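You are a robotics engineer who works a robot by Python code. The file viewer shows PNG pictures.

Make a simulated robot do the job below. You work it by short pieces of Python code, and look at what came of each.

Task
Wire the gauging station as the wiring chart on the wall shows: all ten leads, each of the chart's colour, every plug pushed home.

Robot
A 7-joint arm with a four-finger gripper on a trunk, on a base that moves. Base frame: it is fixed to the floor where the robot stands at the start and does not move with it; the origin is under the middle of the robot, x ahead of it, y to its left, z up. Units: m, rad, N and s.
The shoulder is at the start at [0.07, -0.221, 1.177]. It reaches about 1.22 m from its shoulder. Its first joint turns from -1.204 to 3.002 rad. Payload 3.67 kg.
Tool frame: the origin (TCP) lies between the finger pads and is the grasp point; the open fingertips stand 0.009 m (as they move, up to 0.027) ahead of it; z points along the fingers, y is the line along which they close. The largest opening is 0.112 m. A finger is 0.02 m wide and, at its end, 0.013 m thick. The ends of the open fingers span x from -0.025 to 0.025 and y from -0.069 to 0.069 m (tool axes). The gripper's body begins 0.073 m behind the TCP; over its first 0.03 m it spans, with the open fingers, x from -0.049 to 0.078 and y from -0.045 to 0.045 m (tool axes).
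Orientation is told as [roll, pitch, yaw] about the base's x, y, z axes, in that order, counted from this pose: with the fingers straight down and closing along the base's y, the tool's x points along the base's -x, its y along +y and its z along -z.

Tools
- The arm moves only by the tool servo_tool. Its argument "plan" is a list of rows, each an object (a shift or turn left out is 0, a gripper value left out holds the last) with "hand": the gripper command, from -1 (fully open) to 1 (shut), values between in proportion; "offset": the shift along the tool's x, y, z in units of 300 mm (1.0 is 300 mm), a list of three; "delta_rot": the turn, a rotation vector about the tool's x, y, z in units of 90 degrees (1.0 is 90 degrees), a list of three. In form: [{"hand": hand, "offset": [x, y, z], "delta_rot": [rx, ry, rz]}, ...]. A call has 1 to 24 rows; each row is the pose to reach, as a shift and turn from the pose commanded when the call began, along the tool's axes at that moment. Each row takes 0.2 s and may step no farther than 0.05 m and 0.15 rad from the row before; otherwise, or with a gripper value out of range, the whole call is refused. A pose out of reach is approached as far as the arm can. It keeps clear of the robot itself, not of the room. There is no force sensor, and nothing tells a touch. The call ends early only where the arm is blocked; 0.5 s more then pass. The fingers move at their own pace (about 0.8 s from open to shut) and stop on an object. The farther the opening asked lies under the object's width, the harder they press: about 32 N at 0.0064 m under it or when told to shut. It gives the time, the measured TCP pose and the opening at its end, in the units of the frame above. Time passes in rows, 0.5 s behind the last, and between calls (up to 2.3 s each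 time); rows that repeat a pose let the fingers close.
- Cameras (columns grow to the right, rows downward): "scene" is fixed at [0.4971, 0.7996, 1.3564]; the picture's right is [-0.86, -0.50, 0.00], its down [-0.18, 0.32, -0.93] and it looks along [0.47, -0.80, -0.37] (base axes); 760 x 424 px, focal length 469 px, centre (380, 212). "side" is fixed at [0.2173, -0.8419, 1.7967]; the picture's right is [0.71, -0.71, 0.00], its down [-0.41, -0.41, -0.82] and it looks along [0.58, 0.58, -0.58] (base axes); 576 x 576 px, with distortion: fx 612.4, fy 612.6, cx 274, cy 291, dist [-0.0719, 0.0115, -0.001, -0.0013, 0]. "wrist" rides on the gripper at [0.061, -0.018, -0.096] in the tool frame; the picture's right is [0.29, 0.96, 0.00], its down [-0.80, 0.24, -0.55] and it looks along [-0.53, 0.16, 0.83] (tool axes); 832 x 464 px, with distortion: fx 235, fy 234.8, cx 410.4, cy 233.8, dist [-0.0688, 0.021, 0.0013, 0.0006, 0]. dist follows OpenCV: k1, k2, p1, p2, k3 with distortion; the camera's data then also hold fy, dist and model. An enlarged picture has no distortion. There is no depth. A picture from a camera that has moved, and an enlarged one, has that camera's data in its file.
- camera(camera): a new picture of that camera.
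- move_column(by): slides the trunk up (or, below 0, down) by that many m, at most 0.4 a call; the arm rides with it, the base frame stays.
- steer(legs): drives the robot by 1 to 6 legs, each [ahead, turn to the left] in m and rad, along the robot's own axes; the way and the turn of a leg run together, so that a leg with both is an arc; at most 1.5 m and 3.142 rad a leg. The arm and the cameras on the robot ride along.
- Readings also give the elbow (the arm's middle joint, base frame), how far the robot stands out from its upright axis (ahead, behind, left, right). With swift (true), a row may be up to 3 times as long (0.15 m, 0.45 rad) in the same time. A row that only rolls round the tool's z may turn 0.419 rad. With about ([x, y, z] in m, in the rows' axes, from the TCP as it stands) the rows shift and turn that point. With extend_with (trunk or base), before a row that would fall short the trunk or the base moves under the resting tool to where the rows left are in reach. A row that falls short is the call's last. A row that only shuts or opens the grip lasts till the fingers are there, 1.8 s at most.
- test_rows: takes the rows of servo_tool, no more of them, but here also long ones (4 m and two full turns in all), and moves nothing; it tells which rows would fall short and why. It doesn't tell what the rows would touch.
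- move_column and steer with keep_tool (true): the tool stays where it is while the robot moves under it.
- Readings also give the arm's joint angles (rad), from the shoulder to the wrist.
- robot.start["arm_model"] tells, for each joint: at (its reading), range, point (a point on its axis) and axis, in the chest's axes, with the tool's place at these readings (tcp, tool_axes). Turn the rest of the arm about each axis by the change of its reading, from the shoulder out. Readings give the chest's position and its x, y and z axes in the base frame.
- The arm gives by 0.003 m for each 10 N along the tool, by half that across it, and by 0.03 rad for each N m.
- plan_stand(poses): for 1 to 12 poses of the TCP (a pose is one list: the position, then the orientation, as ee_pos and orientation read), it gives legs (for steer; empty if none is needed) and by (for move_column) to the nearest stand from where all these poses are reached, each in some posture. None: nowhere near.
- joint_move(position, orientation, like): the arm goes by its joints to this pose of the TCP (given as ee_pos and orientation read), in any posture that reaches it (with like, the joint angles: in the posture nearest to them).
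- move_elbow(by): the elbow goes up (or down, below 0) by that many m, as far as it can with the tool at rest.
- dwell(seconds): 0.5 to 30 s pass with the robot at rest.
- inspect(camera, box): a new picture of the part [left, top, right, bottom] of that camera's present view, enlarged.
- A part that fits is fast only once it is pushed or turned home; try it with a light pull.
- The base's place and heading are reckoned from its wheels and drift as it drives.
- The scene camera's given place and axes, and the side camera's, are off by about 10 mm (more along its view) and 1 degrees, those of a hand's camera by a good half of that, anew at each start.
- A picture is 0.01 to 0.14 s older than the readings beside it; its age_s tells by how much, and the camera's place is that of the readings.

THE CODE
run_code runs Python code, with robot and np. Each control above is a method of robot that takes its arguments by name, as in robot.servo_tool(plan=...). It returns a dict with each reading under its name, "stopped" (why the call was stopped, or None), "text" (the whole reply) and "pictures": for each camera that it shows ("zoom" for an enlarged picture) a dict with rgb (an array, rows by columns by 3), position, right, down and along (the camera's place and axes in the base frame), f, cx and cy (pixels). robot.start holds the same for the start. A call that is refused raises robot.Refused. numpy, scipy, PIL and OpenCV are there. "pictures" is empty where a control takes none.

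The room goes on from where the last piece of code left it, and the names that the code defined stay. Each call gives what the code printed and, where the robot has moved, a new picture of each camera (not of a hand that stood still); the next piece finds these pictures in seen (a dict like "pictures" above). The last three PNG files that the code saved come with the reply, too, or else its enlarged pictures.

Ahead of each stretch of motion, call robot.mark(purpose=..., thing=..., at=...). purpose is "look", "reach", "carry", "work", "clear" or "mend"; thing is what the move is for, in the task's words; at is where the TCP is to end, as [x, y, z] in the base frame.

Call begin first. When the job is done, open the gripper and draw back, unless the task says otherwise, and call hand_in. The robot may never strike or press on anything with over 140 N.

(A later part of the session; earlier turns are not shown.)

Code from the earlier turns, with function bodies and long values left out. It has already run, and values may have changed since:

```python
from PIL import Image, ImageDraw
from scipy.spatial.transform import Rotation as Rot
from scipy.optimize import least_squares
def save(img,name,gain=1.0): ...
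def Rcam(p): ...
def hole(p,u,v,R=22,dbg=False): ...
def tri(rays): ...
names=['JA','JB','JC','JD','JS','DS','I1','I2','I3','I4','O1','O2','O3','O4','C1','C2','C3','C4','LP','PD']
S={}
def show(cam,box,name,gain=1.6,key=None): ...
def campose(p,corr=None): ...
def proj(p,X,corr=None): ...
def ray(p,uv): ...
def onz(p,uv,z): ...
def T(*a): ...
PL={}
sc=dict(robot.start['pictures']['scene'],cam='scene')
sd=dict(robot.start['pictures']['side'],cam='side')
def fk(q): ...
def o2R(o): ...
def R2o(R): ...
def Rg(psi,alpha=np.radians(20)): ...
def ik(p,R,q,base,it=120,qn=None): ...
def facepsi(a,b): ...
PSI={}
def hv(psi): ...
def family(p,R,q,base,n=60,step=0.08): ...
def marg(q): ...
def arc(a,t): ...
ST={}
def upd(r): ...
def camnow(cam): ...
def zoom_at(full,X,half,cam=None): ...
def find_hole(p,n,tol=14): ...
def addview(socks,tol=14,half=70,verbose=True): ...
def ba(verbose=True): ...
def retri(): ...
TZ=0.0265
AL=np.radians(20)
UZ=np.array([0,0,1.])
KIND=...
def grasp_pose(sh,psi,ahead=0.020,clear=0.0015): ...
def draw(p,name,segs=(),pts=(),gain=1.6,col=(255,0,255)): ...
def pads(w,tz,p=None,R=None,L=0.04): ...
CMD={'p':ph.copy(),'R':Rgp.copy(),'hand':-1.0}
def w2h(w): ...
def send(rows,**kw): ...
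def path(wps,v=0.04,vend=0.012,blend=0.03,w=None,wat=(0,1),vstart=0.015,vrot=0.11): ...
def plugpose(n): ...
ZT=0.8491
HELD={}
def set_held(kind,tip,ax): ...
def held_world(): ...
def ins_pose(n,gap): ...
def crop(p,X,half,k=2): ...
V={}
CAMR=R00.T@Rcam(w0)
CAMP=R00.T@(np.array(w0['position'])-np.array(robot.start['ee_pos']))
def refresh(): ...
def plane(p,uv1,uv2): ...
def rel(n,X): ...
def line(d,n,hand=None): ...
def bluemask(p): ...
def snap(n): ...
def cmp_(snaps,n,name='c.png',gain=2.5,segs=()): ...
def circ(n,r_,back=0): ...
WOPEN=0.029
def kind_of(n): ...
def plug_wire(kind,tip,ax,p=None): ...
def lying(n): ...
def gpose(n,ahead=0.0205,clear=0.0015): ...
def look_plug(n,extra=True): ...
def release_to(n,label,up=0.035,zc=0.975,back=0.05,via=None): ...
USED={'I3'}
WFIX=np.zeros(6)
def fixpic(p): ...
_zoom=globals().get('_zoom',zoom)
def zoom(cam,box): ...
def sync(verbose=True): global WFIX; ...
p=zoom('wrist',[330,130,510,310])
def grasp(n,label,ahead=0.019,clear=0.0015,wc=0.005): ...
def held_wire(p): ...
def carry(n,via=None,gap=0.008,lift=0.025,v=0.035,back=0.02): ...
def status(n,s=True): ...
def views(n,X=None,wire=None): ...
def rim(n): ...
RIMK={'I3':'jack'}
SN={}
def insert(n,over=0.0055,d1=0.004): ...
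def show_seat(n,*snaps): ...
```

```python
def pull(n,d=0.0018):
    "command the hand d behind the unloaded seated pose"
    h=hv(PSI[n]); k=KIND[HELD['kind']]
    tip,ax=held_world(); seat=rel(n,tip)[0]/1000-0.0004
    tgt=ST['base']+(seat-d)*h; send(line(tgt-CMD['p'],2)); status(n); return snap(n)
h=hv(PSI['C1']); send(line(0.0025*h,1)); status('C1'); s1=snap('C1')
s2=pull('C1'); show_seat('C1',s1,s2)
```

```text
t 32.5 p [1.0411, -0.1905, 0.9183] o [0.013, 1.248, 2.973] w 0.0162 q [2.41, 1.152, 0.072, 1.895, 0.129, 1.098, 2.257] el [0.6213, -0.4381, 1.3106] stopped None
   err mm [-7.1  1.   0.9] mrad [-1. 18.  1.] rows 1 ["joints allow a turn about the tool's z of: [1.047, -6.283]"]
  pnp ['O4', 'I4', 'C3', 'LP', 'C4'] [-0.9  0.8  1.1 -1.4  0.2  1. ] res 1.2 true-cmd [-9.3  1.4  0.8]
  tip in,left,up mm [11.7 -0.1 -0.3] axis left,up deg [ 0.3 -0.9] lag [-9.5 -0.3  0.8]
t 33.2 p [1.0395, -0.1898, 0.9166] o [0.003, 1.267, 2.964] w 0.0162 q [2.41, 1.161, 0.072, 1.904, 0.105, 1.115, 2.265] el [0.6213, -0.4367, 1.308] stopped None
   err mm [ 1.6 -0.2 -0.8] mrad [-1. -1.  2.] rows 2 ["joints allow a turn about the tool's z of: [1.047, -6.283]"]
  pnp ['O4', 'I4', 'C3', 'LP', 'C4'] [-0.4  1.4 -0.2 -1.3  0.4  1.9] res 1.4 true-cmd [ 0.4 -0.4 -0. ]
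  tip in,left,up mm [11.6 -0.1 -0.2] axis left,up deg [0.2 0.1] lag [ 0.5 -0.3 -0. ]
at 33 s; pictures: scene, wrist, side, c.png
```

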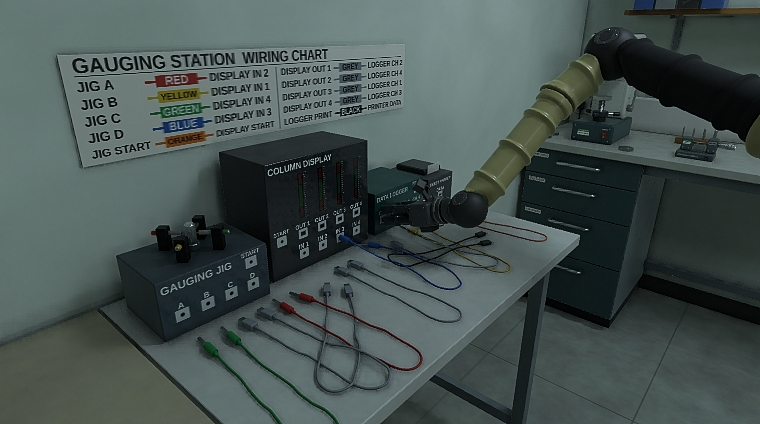

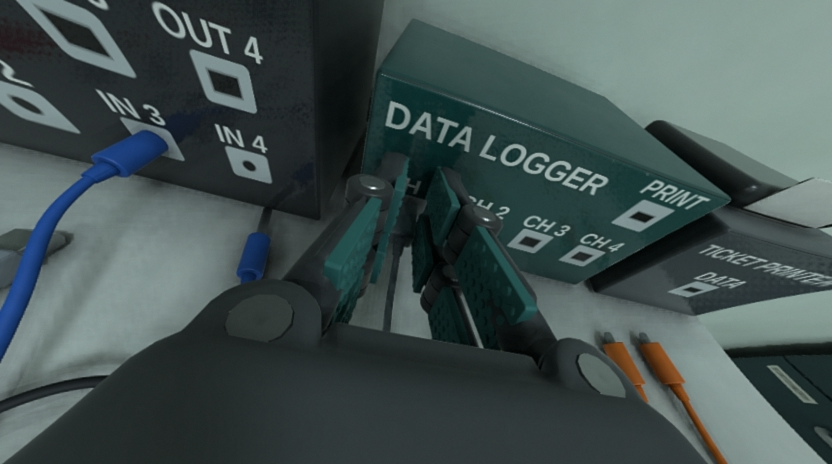

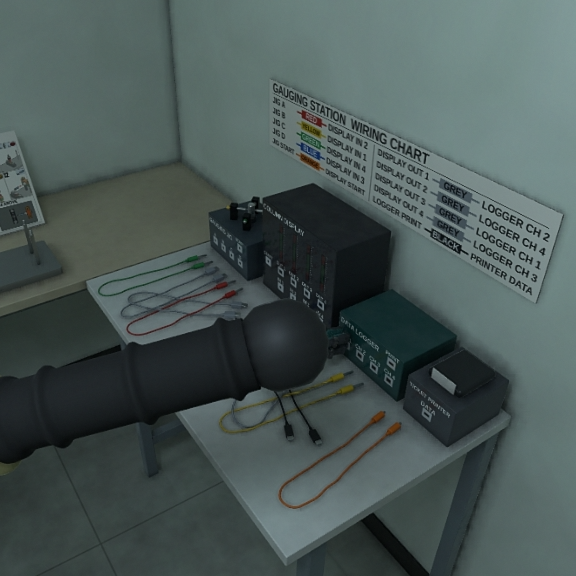

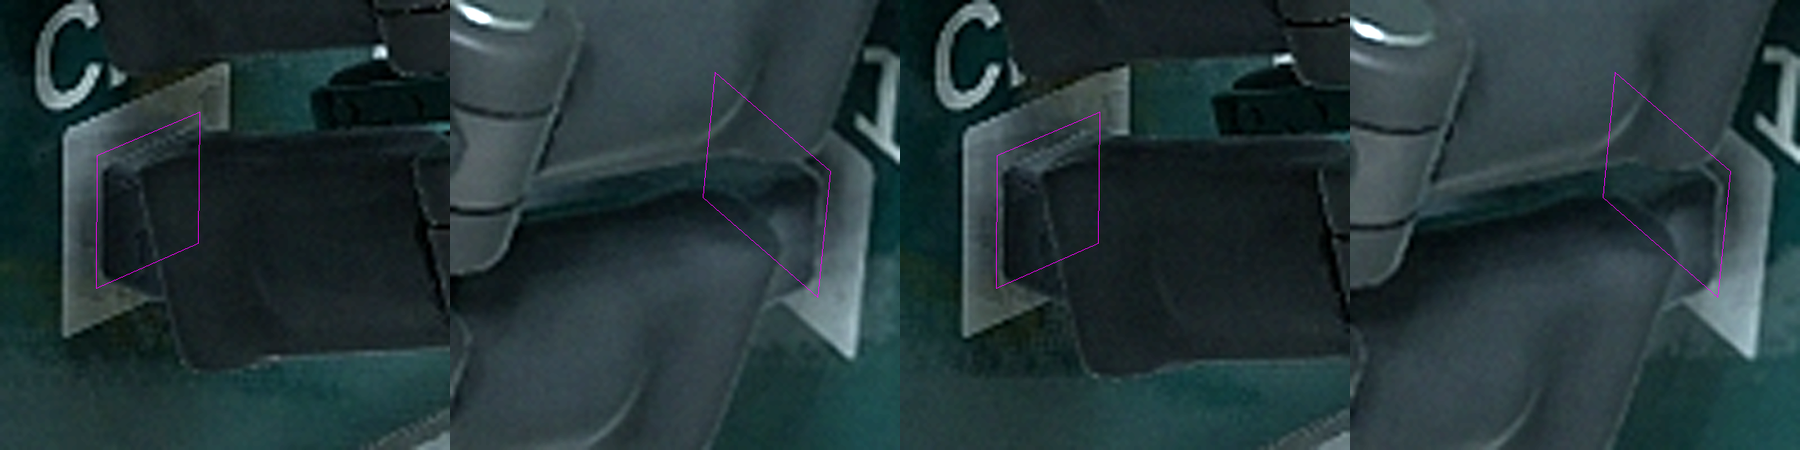

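```python
def release_to(n,label,up=0.035,zc=0.955,back=0.05,via=None,look=True):
    hh=CMD['R'][:,2].copy(); hh[2]=0; hh/=np.linalg.norm(hh)
    p1=CMD['p']-0.035*hh+0.018*UZ
    robot.mark(purpose='clear',thing=HELD.get('label','lead'),at=p1.tolist())
    pg,Rq=gpose(n); hq=Rq[:,2]*[1,1,0]; hq/=np.linalg.norm(hq)
    zc=max(zc,p1[2]+0.012)
    p2=CMD['p']-back*hh; p2[2]=zc; p3=pg-0.015*hq; p3[2]=zc
    R1=CMD['R']; first=[(CMD['p'],R1,w2h(WOPEN))]
    CMDh=CMD['hand']; CMD['hand']=w2h(WOPEN)
    rows=path([(p1,R1),(p2,R1)]+(via or [])+[(p3,Rq),(pg+up*UZ,Rq)],v=0.04,vend=0.01,blend=0.025)
    CMD['hand']=CMDh
    send(first+rows[:2])
    robot.mark(purpose='reach',thing=label,at=pg.tolist())
    send(rows[2:]); 
    if look: look_plug(n)
release_to('greyR1','grey lead',zc=0.945)
p=zoom_at(ST['full'],S['C1']-0.015*hv(PSI['C1']),70); draw(p,'a.png',rim('C1'),gain=2)
```

```text
t 34.5 p [1.0055, -0.1837, 0.9359] o [0.001, 1.266, 2.963] w 0.029 q [2.515, 1.18, 0.003, 2.0, 0.113, 1.173, 2.236] el [0.6062, -0.4553, 1.3168] stopped None
   err mm [ 0.6 -0.4  0.1] mrad [-0. -0.  3.] rows 3 ["joints allow a turn about the tool's z of: [1.047, -6.283]"]
t 36.1 p [0.9548, -0.1423, 0.9179] o [-0.004, 1.222, 3.105] w 0.029 q [2.546, 1.204, -0.035, 2.11, 0.03, 1.131, 2.217] el [0.5974, -0.4676, 1.3108] stopped None
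   err mm [-1.   0.  -0.3] mrad [ 1. -0. -2.] rows 6 ["joints allow a turn about the tool's z of: [1.047, -6.283]"]
  pnp ['O4', 'I4', 'O3', 'C2', 'C3'] [ 0.3  0.8  1.2  1.3 -0.4  0.3] res 1.5 true-cmd [-1.9  0.1  0.8]
at 36 s; pictures: scene, wrist, side, v.png, a.png
```

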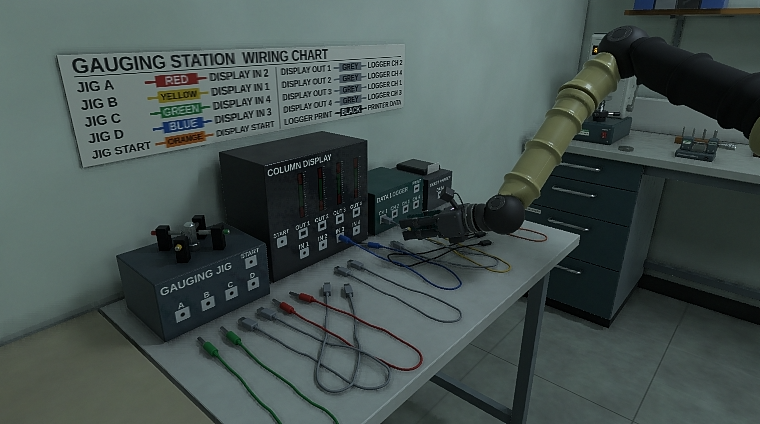

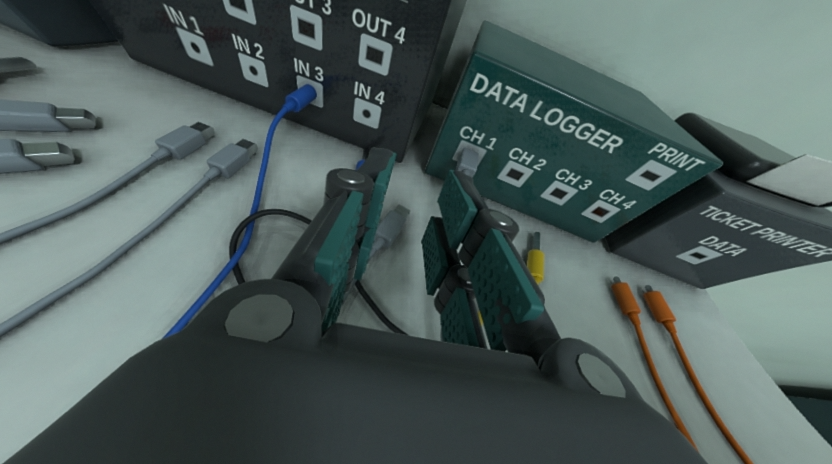

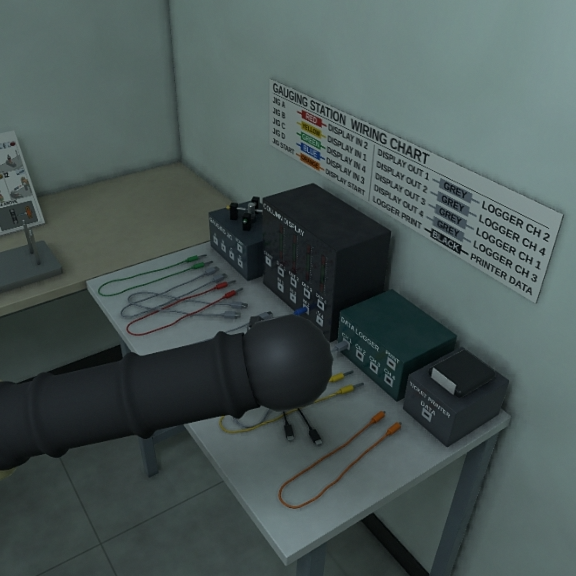

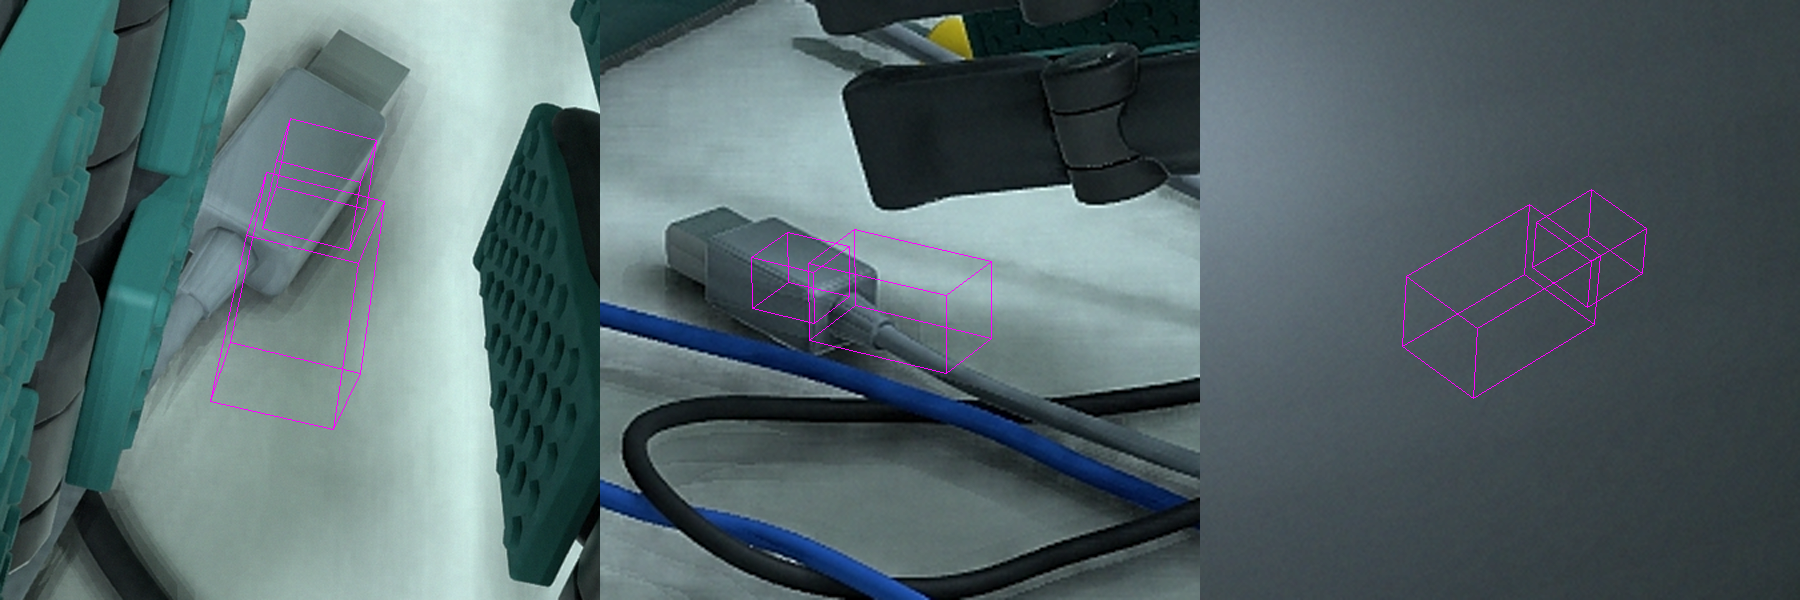

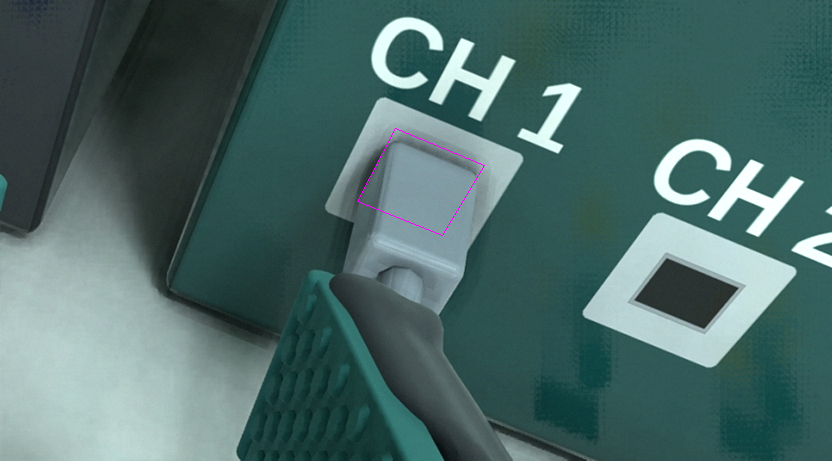

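```python
def mpts(kind):
    k=KIND[kind]; sw,sh_=k.get('shell',(0.003,0.003)); L=k['pin']+k['body']
    return {'t':(0.0005,0,0),'tl':(0.0003,sw,sh_),'tr':(0.0003,-sw,sh_),'e':(L+{'grey':0.0115,'jack':0.0095,'orange':0.0098,'black':0.0115}[kind],0,0),'r':(L,0,0),'s':(k['pin'],0,0)}
def fit_lying(n,picks,ontable=True,pics=None):
    "picks: (view, model point, u, v) in the 600 px tiles"
    pics=pics or V; kind=kind_of(n); M=mpts(kind); k=KIND[kind]
    def pose(x): ax=np.array([np.cos(x[4])*np.cos(x[3]),np.cos(x[4])*np.sin(x[3]),np.sin(x[4])]); return x[:3],ax
    def res(x):
        t,ax=pose(x); l=np.cross(UZ,ax); l/=np.linalg.norm(l); u=np.cross(ax,l); r=[]
        for c,m,a,b in picks:
            a-= {'w':0,'s':600,'d':1200}.get(c,0) if a>=600 and c in 'sd' else 0
            q=M[m]; X=t-q[0]*ax+q[1]*l+q[2]*u; p=pics[c]; sc_=p['f']/np.linalg.norm(X-p['position'])
            r+=list((proj(p,X)-(a,b))/sc_/0.0005)
        zc=(t-(k['pin']+k['body']/2)*ax)[2]
        r+=[(zc-ZT-k['h']-0.0002)/(0.0006 if ontable else 0.02),(x[4]+0.015)/(0.03 if ontable else 0.5)]
        return np.array(r)
    c,m,a,b=picks[0]; a-= {'w':0,'s':600,'d':1200}.get(c,0) if a>=600 and c in 'sd' else 0
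    t0=onz(pics[c],(a,b),ZT+0.007)
    s=min((least_squares(res,np.r_[t0,ps,0],x_scale=[.001]*3+[.02]*2) for ps in(0,1.5,-1.5,3)),key=lambda s:s.cost)
    t,ax=pose(s.x); PL[n]=(t,t-M['e'][0]*ax); print(n,'tip',t,'yaw,pitch',np.degrees(s.x[3:]).round(1),'max res',np.abs(s.fun).max().round(1),'zc',((t-(k['pin']+k['body']/2)*ax)[2]-ZT).round(4))
def redraw(n):
    t,ax=lying(n); out=Image.new('RGB',(1200,600))
    for i,k in enumerate('ws'): out.paste(draw(V[k],None,segs=plug_wire(kind_of(n),t,ax,V[k]),gain=2),(600*i,0))
    out.save('v.png')
KIND['grey']['h']=0.0068
fit_lying('greyR1',[('w','tl',340,30),('w','tr',410,70),('w','e',193,305),('s','tl',670,222),('s','tr',725,207),('s','e',884,335)]); redraw('greyR1')
```

```text
greyR1 tip [ 1.0214 -0.1483  0.8556] yaw,pitch [-21.8  -1.5] max res 0.9 zc 0.0071
at 36 s; pictures: v.png
```

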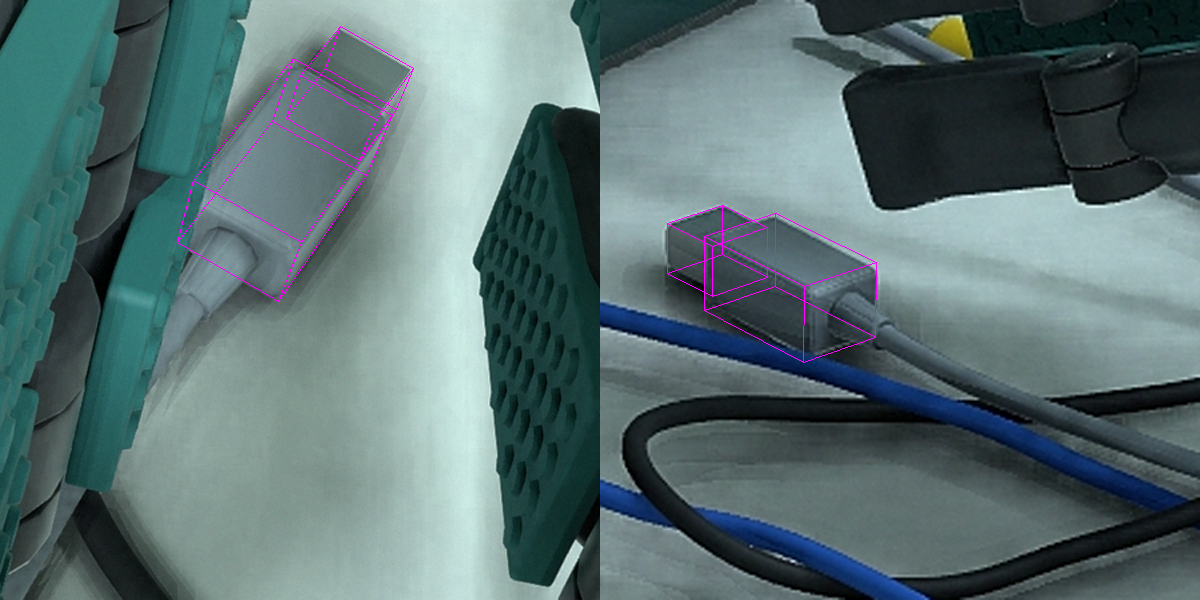

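```python
def grasp(n,label,ahead=0.019,clear=0.0015,wc=0.005,pre=0.02):
    pg,Rq=gpose(n,ahead,clear); b=np.clip(ST['p']-CMD['p'],-0.0012,0.0012)*0.7
    off=np.linalg.norm((pg-CMD['p'])[:2])+0.05*Rot.from_matrix(Rq@CMD['R'].T).magnitude()
    wp=([(pg-b+pre*UZ,Rq)] if off>0.004 else [])+[(pg-b,Rq)]
    rows=path(wp,v=0.02,vstart=0.012,vend=0.005,blend=0.008)
    send(rows+[(pg-b,Rq,w2h(wc))]); sync()
    t,ax=lying(n); set_held(kind_of(n),t,ax); HELD['label']=label; print('  held',HELD)
    k=KIND[kind_of(n)]
    if not(k['w']-0.002<ST['width']<k['w']+0.002): raise RuntimeError('odd width')
grasp('greyR1','grey lead'); carry('O3',lift=0.06)
```

```text
t 38.3 p [0.9782, -0.1301, 0.8843] o [-0.02, 1.221, 2.742] w 0.0159 q [2.171, 1.037, 0.284, 1.979, 0.346, 1.414, 2.372] el [0.6706, -0.3657, 1.3049] stopped None
   err mm [-0.1  0.6  1.7] mrad [ 7. -2.  0.] rows 8 ["joints allow a turn about the tool's z of: [0.873, -6.283]"]
  pnp ['I4', 'C2', 'I2', 'C3', 'LP'] [ 0.5  0.3  1.1  0.7 -0.2  0. ] res 1.6 true-cmd [-1.1  0.6  1.3]
  held {'kind': 'grey', 'tip': array([-0.0102,  0.    ,  0.0546]), 'ax': array([0.318 , 0.    , 0.9481]), 'label': 'grey lead'}
t 40.9 p [1.0494, -0.0314, 0.9658] o [-0.003, 1.243, 2.955] w 0.0159 q [2.229, 0.918, 0.347, 1.868, 0.379, 1.215, 2.239] el [0.6759, -0.3208, 1.3501] stopped None
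   err mm [ 0.4  0.2 -1. ] mrad [ 2.  4. -1.] rows 10 ["joints allow a turn about the tool's z of: [1.047, -6.283]"]
  pnp ['O2', 'O1', 'I2', 'I1', 'DS'] [ 0.4  0.5  0.3 -0.1 -0.3  0.6] res 2.5 true-cmd [-1.5 -0.2 -0.3]
  tip in,left,up mm [-9.5 -0.5 -0.5] axis left,up deg [-0.  -0.2] lag [-1.4 -0.5 -0.3]
at 41 s; pictures: scene, wrist, side, v.png
```

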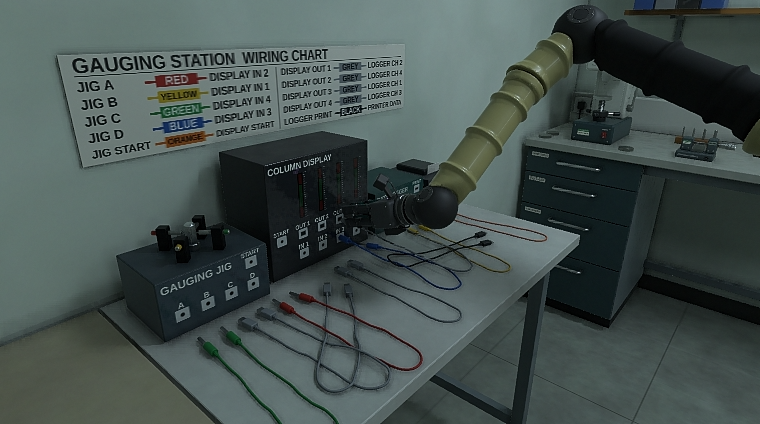

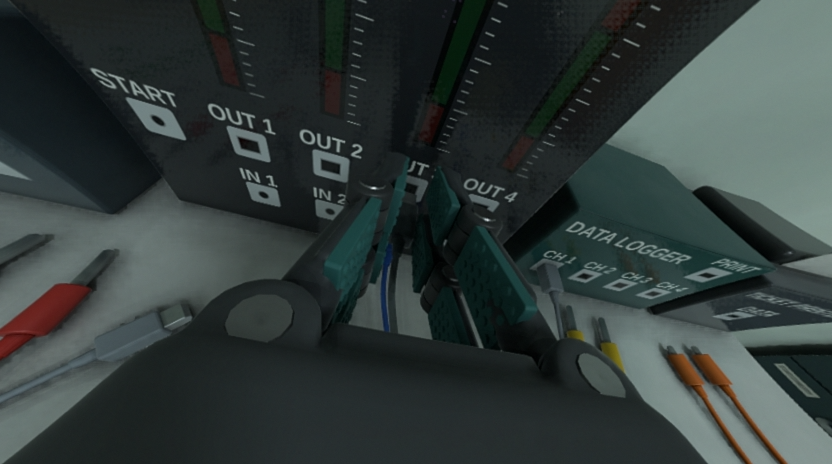

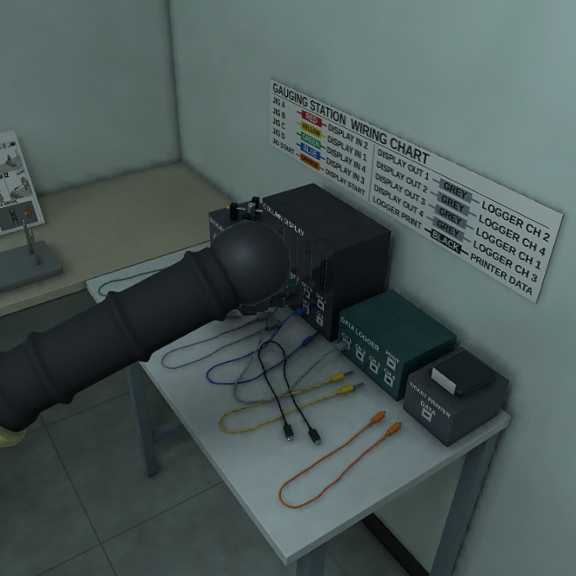

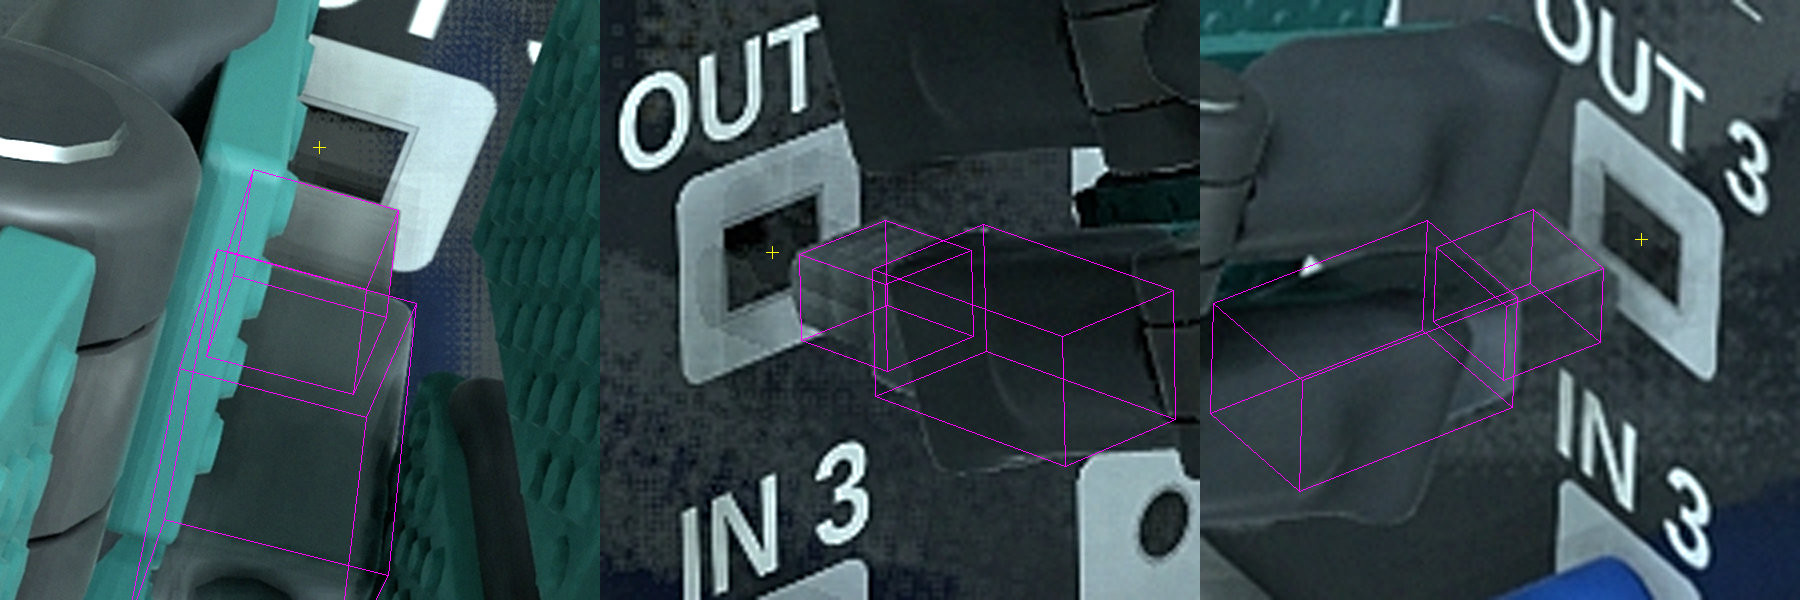

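```python
def seat_next(n,s_,nxt=None):
    out=Image.new('RGB',(1800 if nxt else 900,450))
    for j,k in enumerate('sd'): out.paste(draw(s_[k],None,segs=rim(n),gain=2.6).resize((450,450),Image.LANCZOS),(450*j,0))
    if nxt:
        t,ax=lying(nxt); X=t-0.025*ax
        V['s']=crop(zoom_at(sc,X,64),X,180,1.25); V['d']=crop(zoom_at(sd,X,48),X,180,1.25)
        for j,k in enumerate('sd'): out.paste(draw(V[k],None,segs=plug_wire(kind_of(nxt),t,ax,V[k]),gain=2),(900+450*j,0))
    out.save('c.png')
def finish(n,nxt=None,over=0.006):
    insert(n,over=over); s_=pull(n); seat_next(n,s_,nxt)
import builtins
def upd(r):
    ST.update({k:v for k,v in r.items() if k not in('pictures','text')})
    ST['p']=np.array(r['ee_pos']); ST['R']=o2R(r['orientation']); return r
def send(rows,**kw):
    r=None
    for i in range(0,len(rows),24):
        ch=rows[i:i+24]; p0,R0_=CMD['p'],CMD['R']
        plan=[{'hand':float(h),'offset':(R0_.T@(p-p0)/0.3).tolist(),'delta_rot':(Rot.from_matrix(R0_.T@R).as_rotvec()/(np.pi/2)).tolist()} for p,R,h in ch]
        r=robot.servo_tool(plan=plan,**kw); upd(r)
        CMD.update(p=ch[-1][0].copy(),R=ch[-1][1].copy(),hand=ch[-1][2])
        e=ST['p']-CMD['p']; er=Rot.from_matrix(ST['R']@CMD['R'].T).as_rotvec()
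        print('t',r['time'],'w',r['width'],'err',(e*1000).round(1),(er*1000).round(0),'q',np.round(r['joint angles'],1),'elz',r['elbow'][2])
        if r['stopped'] or np.linalg.norm(e)>0.013 or np.linalg.norm(er)>0.05:
            print('!!',r['text']); raise RuntimeError('stopped or short')
    return r
finish('O3','greyM1')
```

```text
t 41.9 w 0.0159 err [-0.9 -0.5 -0.3] [1. 4. 3.] q [2.2 0.9 0.4 1.8 0.4 1.2 2.2] elz 1.3468
  pnp ['O2', 'O1', 'I1', 'DS', 'C2'] [-1.6  0.5  1.7 -0.3  0.1  0. ] res 1.6 true-cmd [-3.2  0.3 -0.9]
  tip in,left,up mm [ 2.2  0.3 -0.7] axis left,up deg [ 0.2 -0.3] lag [-3.2 -0.3 -0.9]
t 43.1 w 0.0159 err [-6.1  1.4 -0.5] [ 1. 15.  5.] q [2.2 0.9 0.4 1.8 0.4 1.2 2.2] elz 1.3472
  pnp ['O1', 'I1', 'DS', 'C2'] [ 0.  -0.   1.   0.8 -0.4  1.5] res 1.5 true-cmd [-8.   1.3 -0.5]
  tip in,left,up mm [11.1  0.4 -0.7] axis left,up deg [ 0.3 -0.9] lag [-8.1 -0.2 -0.5]
t 43.7 w 0.0159 err [ 2.3 -0.3 -1. ] [1. 1. 1.] q [2.2 0.9 0.4 1.8 0.4 1.2 2.2] elz 1.344
  pnp ['O1', 'I1', 'DS', 'C2'] [-1.5 -0.6  1.5 -0.4  0.1 -0. ] res 0.7 true-cmd [ 0.5 -0.7 -1. ]
  tip in,left,up mm [10.9  0.2 -0.6] axis left,up deg [ 0.3 -0.1] lag [ 0.6 -0.6 -1. ]
at 44 s; pictures: scene, wrist, side, c.png
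```

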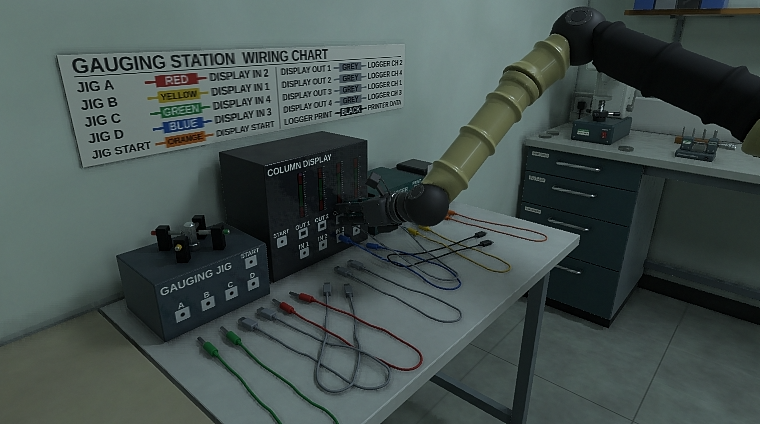

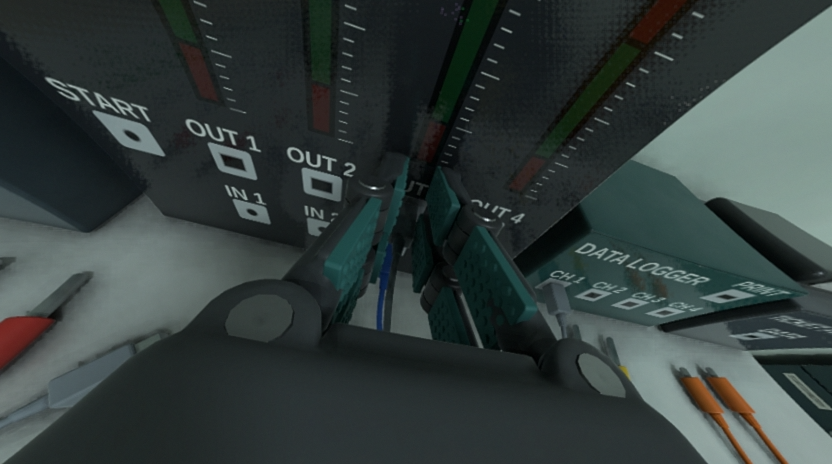

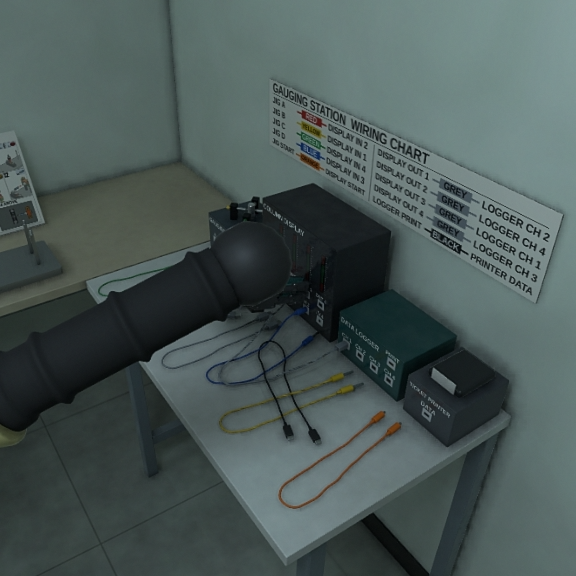

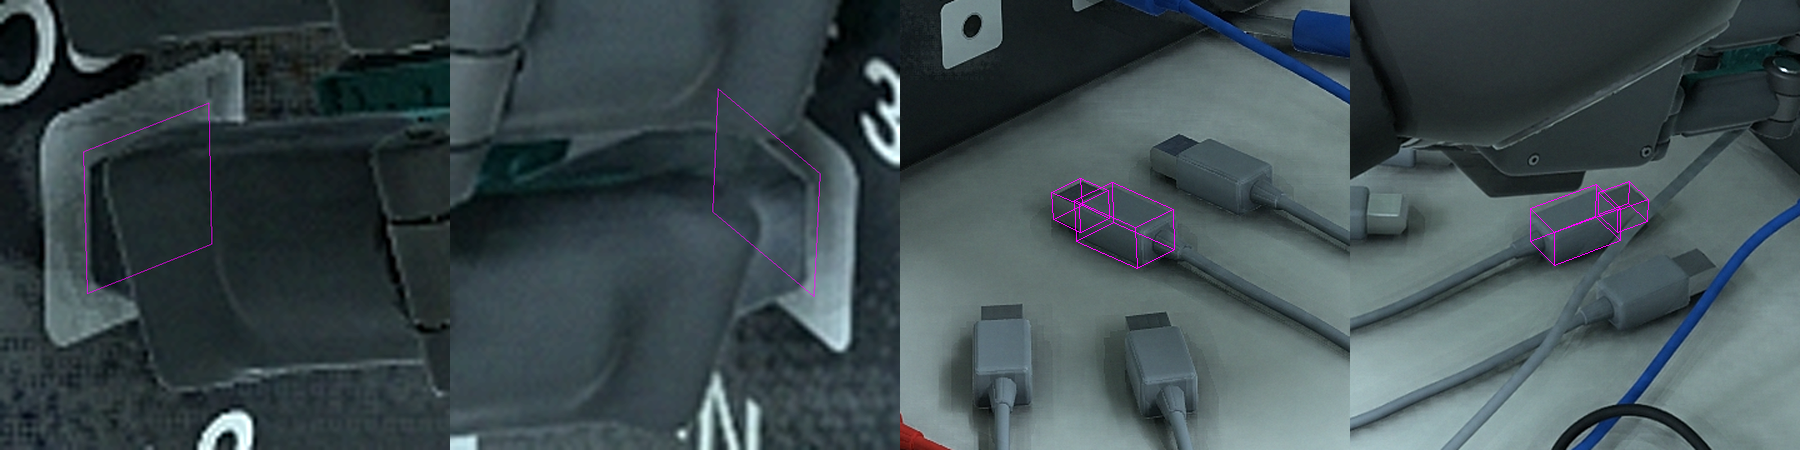

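```python
H0=hv(PSI['I3']); L0=np.cross(UZ,H0)
def UW(u,w,z): 
    p=S['I3']+(u-0.160)*L0-w*H0; p[2]=z; return p
def toUW(X): d=np.array(X)-S['I3']; return np.array([d@L0+0.160,-d@H0,X[2]])
print({n:toUW(S[n])[:2].round(3).tolist() for n in names})
RS=Rg(PSI['I3'],AL)
release_to('greyM1','grey lead')
```

```text
{'JA': [0.57, 0.026], 'JB': [0.522, 0.027], 'JC': [0.474, 0.028], 'JD': [0.426, 0.029], 'JS': [0.426, 0.029], 'DS': [0.329, -0.0], 'I1': [0.272, -0.0], 'I2': [0.216, -0.0], 'I3': [0.16, 0.0], 'I4': [0.104, -0.0], 'O1': [0.272, -0.0], 'O2': [0.216, -0.0], 'O3': [0.16, -0.0], 'O4': [0.104, -0.0], 'C1': [0.003, -0.0], 'C2': [-0.045, -0.0], 'C3': [-0.093, -0.0], 'C4': [-0.141, -0.0], 'LP': [-0.141, -0.0], 'PD': [-0.258, 0.002]}
t 45.0 w 0.0287 err [ 1.  -0.8  1.2] [ 2.  1. -0.] q [2.3 0.9 0.3 1.9 0.4 1.2 2.2] elz 1.3564
t 47.0 w 0.0292 err [-1.8  0.7  0.1] [ 3. -3.  2.] q [2.1 0.8 0.4 1.9 0.5 1.3 2.3] elz 1.3365
  pnp ['O1', 'O2', 'DS', 'I1', 'I2'] [-1.  -0.8  1.2  0.2 -0.3 -0.1] res 2.0 true-cmd [-2.   0.2  1.3]
at 47 s; pictures: scene, wrist, side, v.png
```

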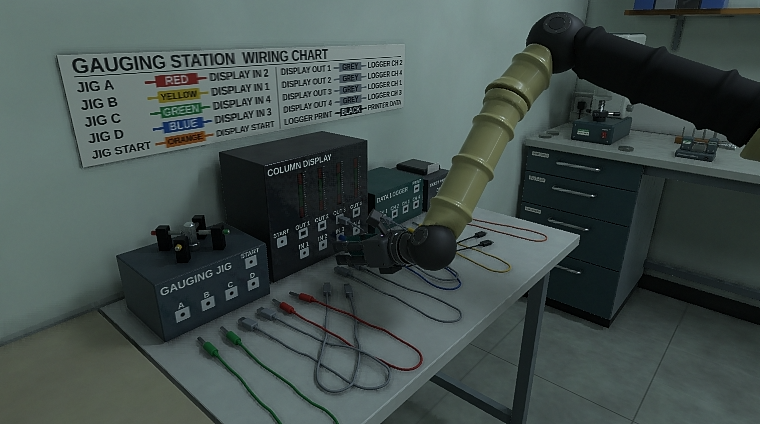

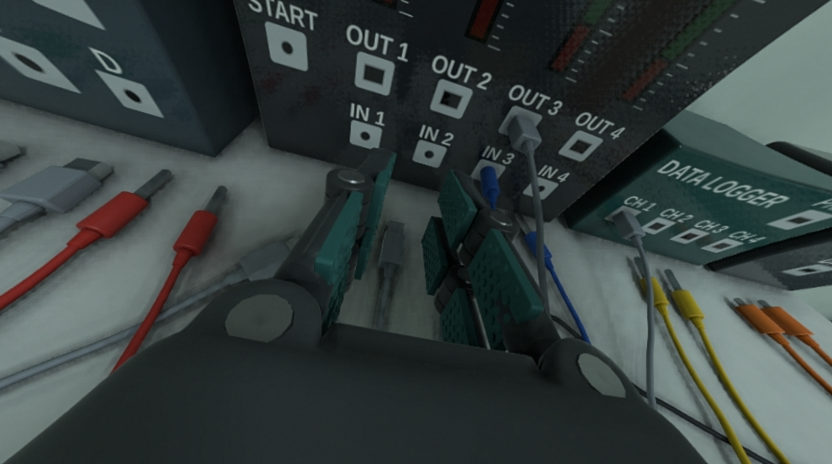

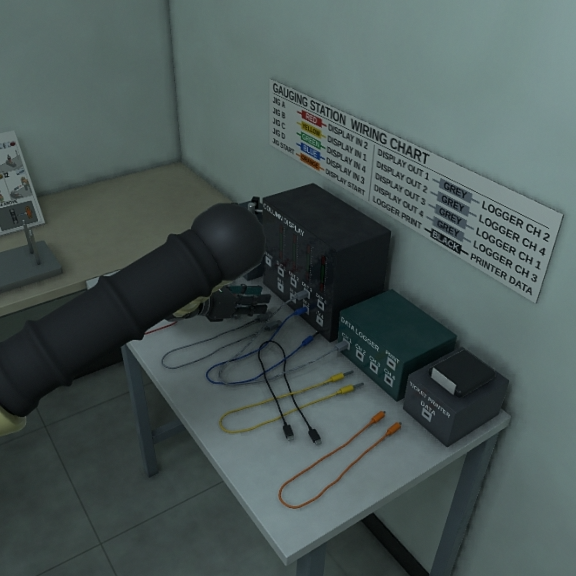

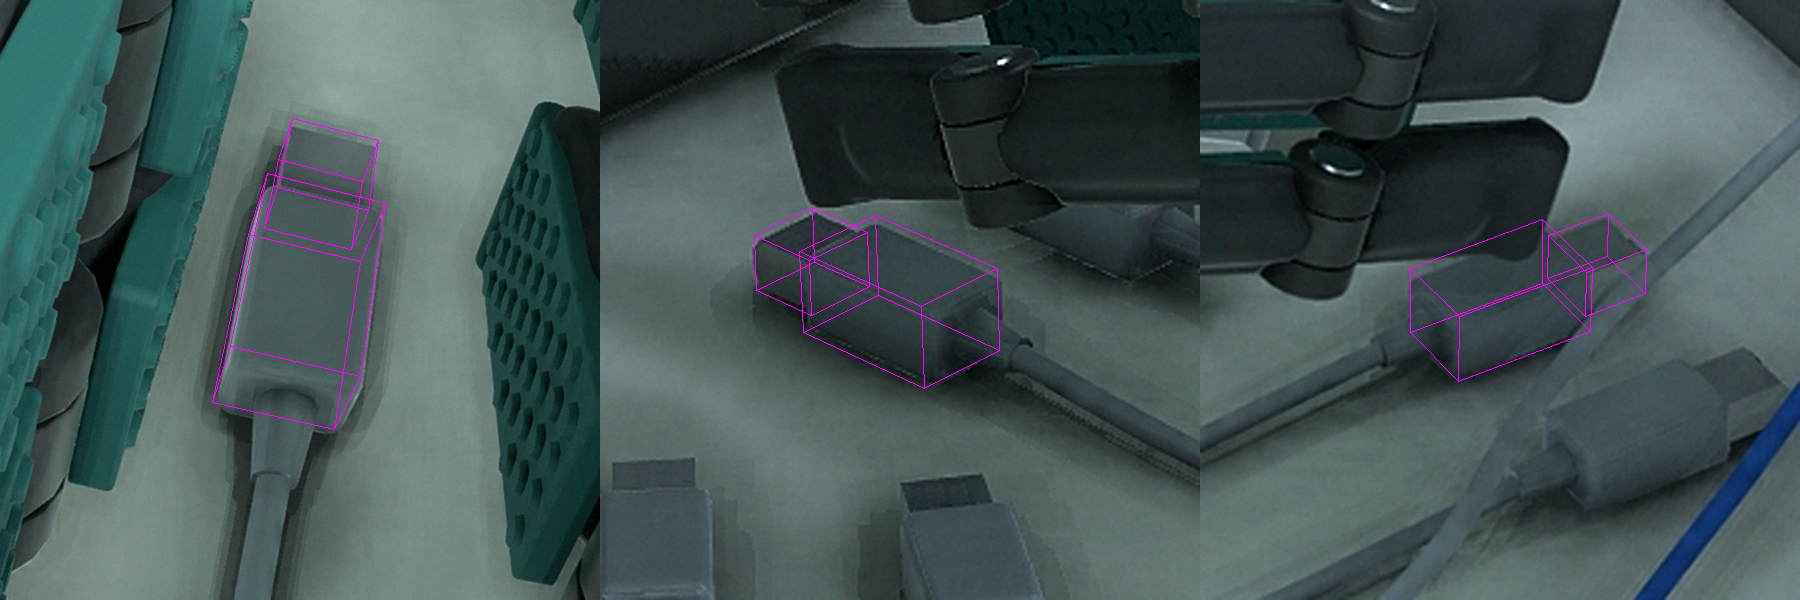

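```python
fit_lying('greyM1',[('w','tl',292,127),('w','tr',376,146),('w','e',274,480),('s','tl',759,236),('s','e',1021,356),('d','e',1385,350)])
grasp('greyM1','grey lead')
carry('C4',lift=0.04,via=[(UW(0.21,0.19,0.955),RS),(UW(0.05,0.22,0.96),RS),(UW(-0.12,0.17,0.945),RS)],v=0.04,back=0.03)
```

```text
greyM1 tip [1.0632 0.0363 0.8557] yaw,pitch [-10.6  -0.9] max res 1.7 zc 0.007
t 48.6 w 0.0161 err [0.5 0.2 0.7] [ 3. -3.  4.] q [2.  0.8 0.4 1.8 0.4 1.3 2.4] elz 1.3096
  pnp ['I1', 'I2', 'O4', 'I4'] [-0.1  0.4  0.9  0.3 -0.1 -0. ] res 2.6 true-cmd [-1.2  0.1  0.7]
  held {'kind': 'grey', 'tip': array([-0.0096,  0.    ,  0.0541]), 'ax': array([0.3231, 0.    , 0.9464]), 'label': 'grey lead'}
t 53.2 w 0.0161 err [-1.  -1.3 -0.4] [-2.  2. -4.] q [ 2.7  1.  -0.5  2.  -0.1  1.   2.6] elz 1.3954
  pnp ['C2', 'PD'] [-1.   1.3  0.3  0.   0.   0.1] res 0.1 true-cmd [-1.3  0.3  0. ]
  tip in,left,up mm [-9.4 -0.1 -0.1] axis left,up deg [-0.  -0.1] lag [-1.3  0.   0. ]
at 53 s; pictures: scene, wrist, side, v.png
```

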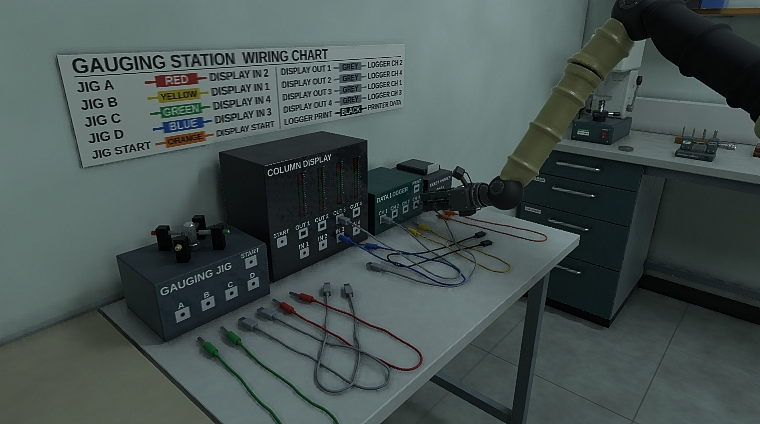

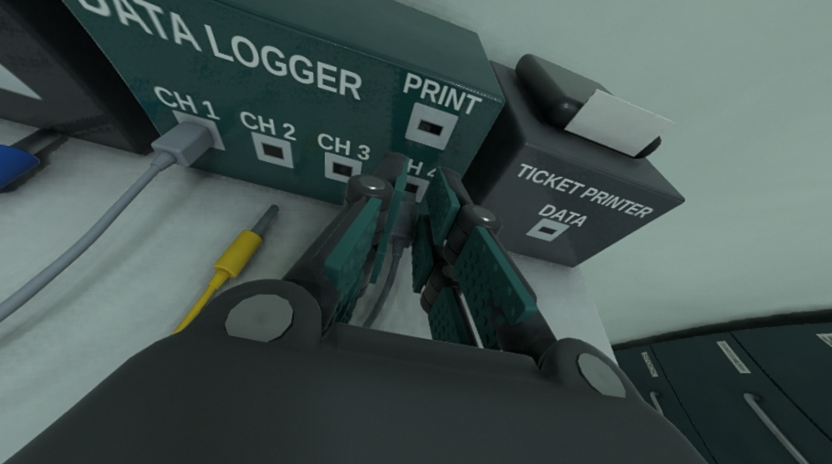

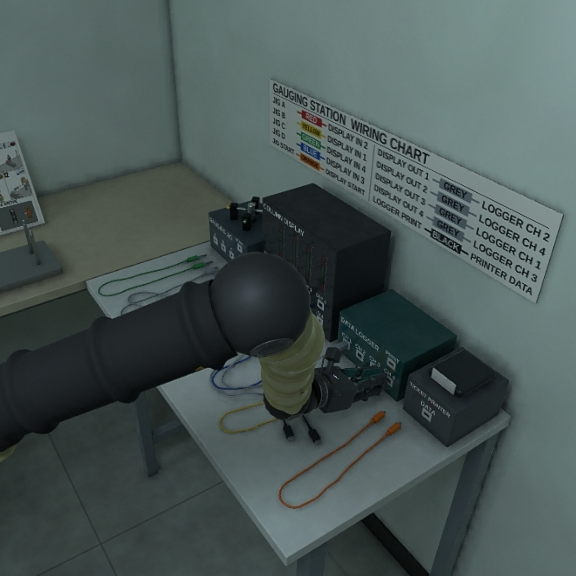

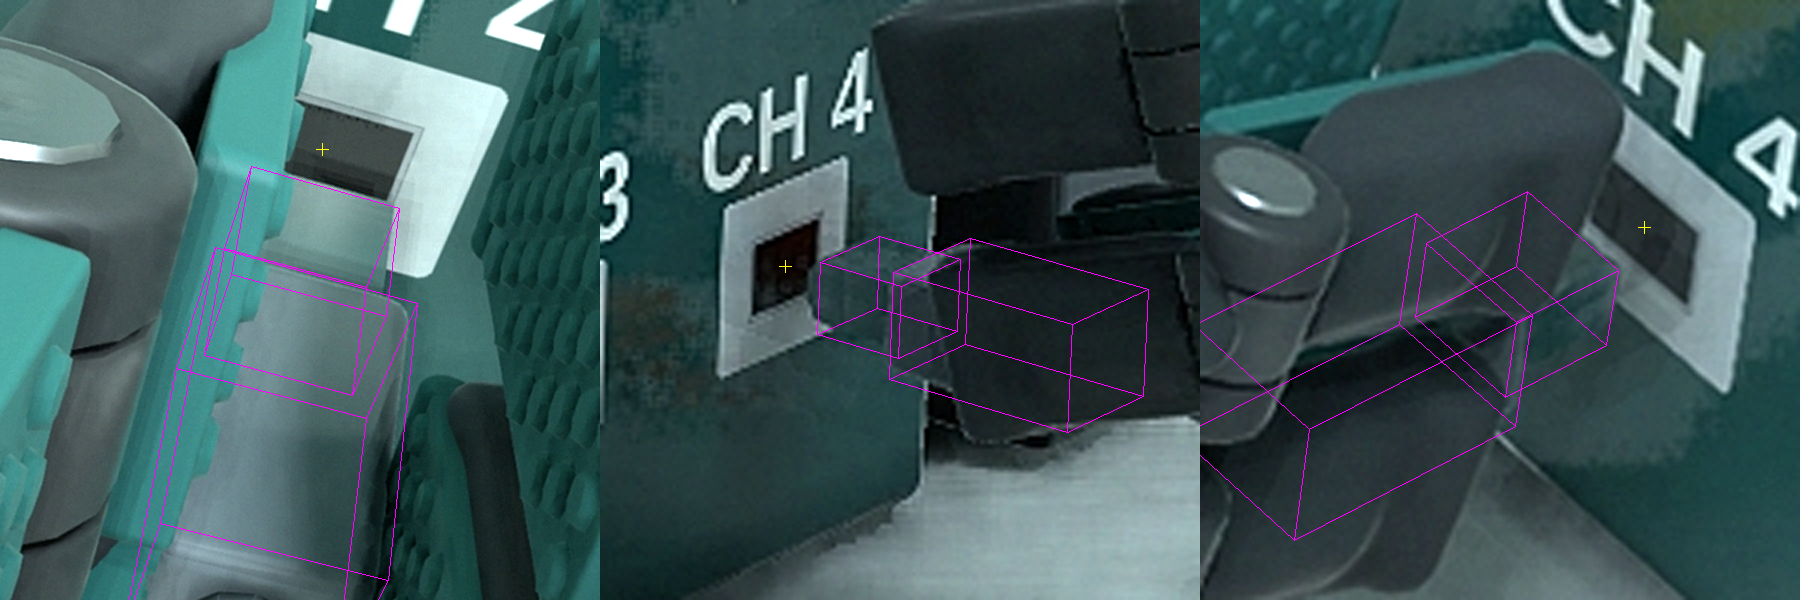

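```python
finish('C4','red2')
```

```text
t 54.2 w 0.0161 err [-1.2 -0.8 -1.2] [ 0.  8. -6.] q [ 2.7  1.  -0.5  1.9 -0.   0.9  2.6] elz 1.3908
  pnp ['C2', 'PD'] [-0.5  1.3  1.1 -0.9  0.1  1.3] res 0.8 true-cmd [-2.2 -0.1 -0.6]
  tip in,left,up mm [ 3.  -0.5 -0.9] axis left,up deg [-0.1 -0.5] lag [-2.2 -0.5 -0.6]
t 55.1 w 0.0161 err [-6.6  0.1  0.2] [ 2. 19. -4.] q [ 2.7  1.  -0.5  1.9 -0.   0.9  2.6] elz 1.3913
  pnp ['C2', 'PD'] [-0.2  1.5  1.3 -0.3  0.   0.5] res 0.3 true-cmd [-7.4  1.3 -0.1]
  tip in,left,up mm [11.3 -0.2 -1. ] axis left,up deg [-0.1 -1.1] lag [-7.5 -0.1 -0.1]
t 55.9 w 0.0161 err [ 1.6 -0.1 -0.4] [ 1.  5. -3.] q [ 2.7  1.  -0.5  1.9 -0.   0.9  2.6] elz 1.3925
  pnp ['C2', 'PD'] [ 0.2  0.8  1.1 -0.5 -0.   0.7] res 0.5 true-cmd [ 0.9 -0.2 -0.7]
  tip in,left,up mm [11.2 -0.2 -0.9] axis left,up deg [-0.1 -0.3] lag [ 0.9 -0.1 -0.7]
at 56 s; pictures: scene, wrist, side, c.png
```

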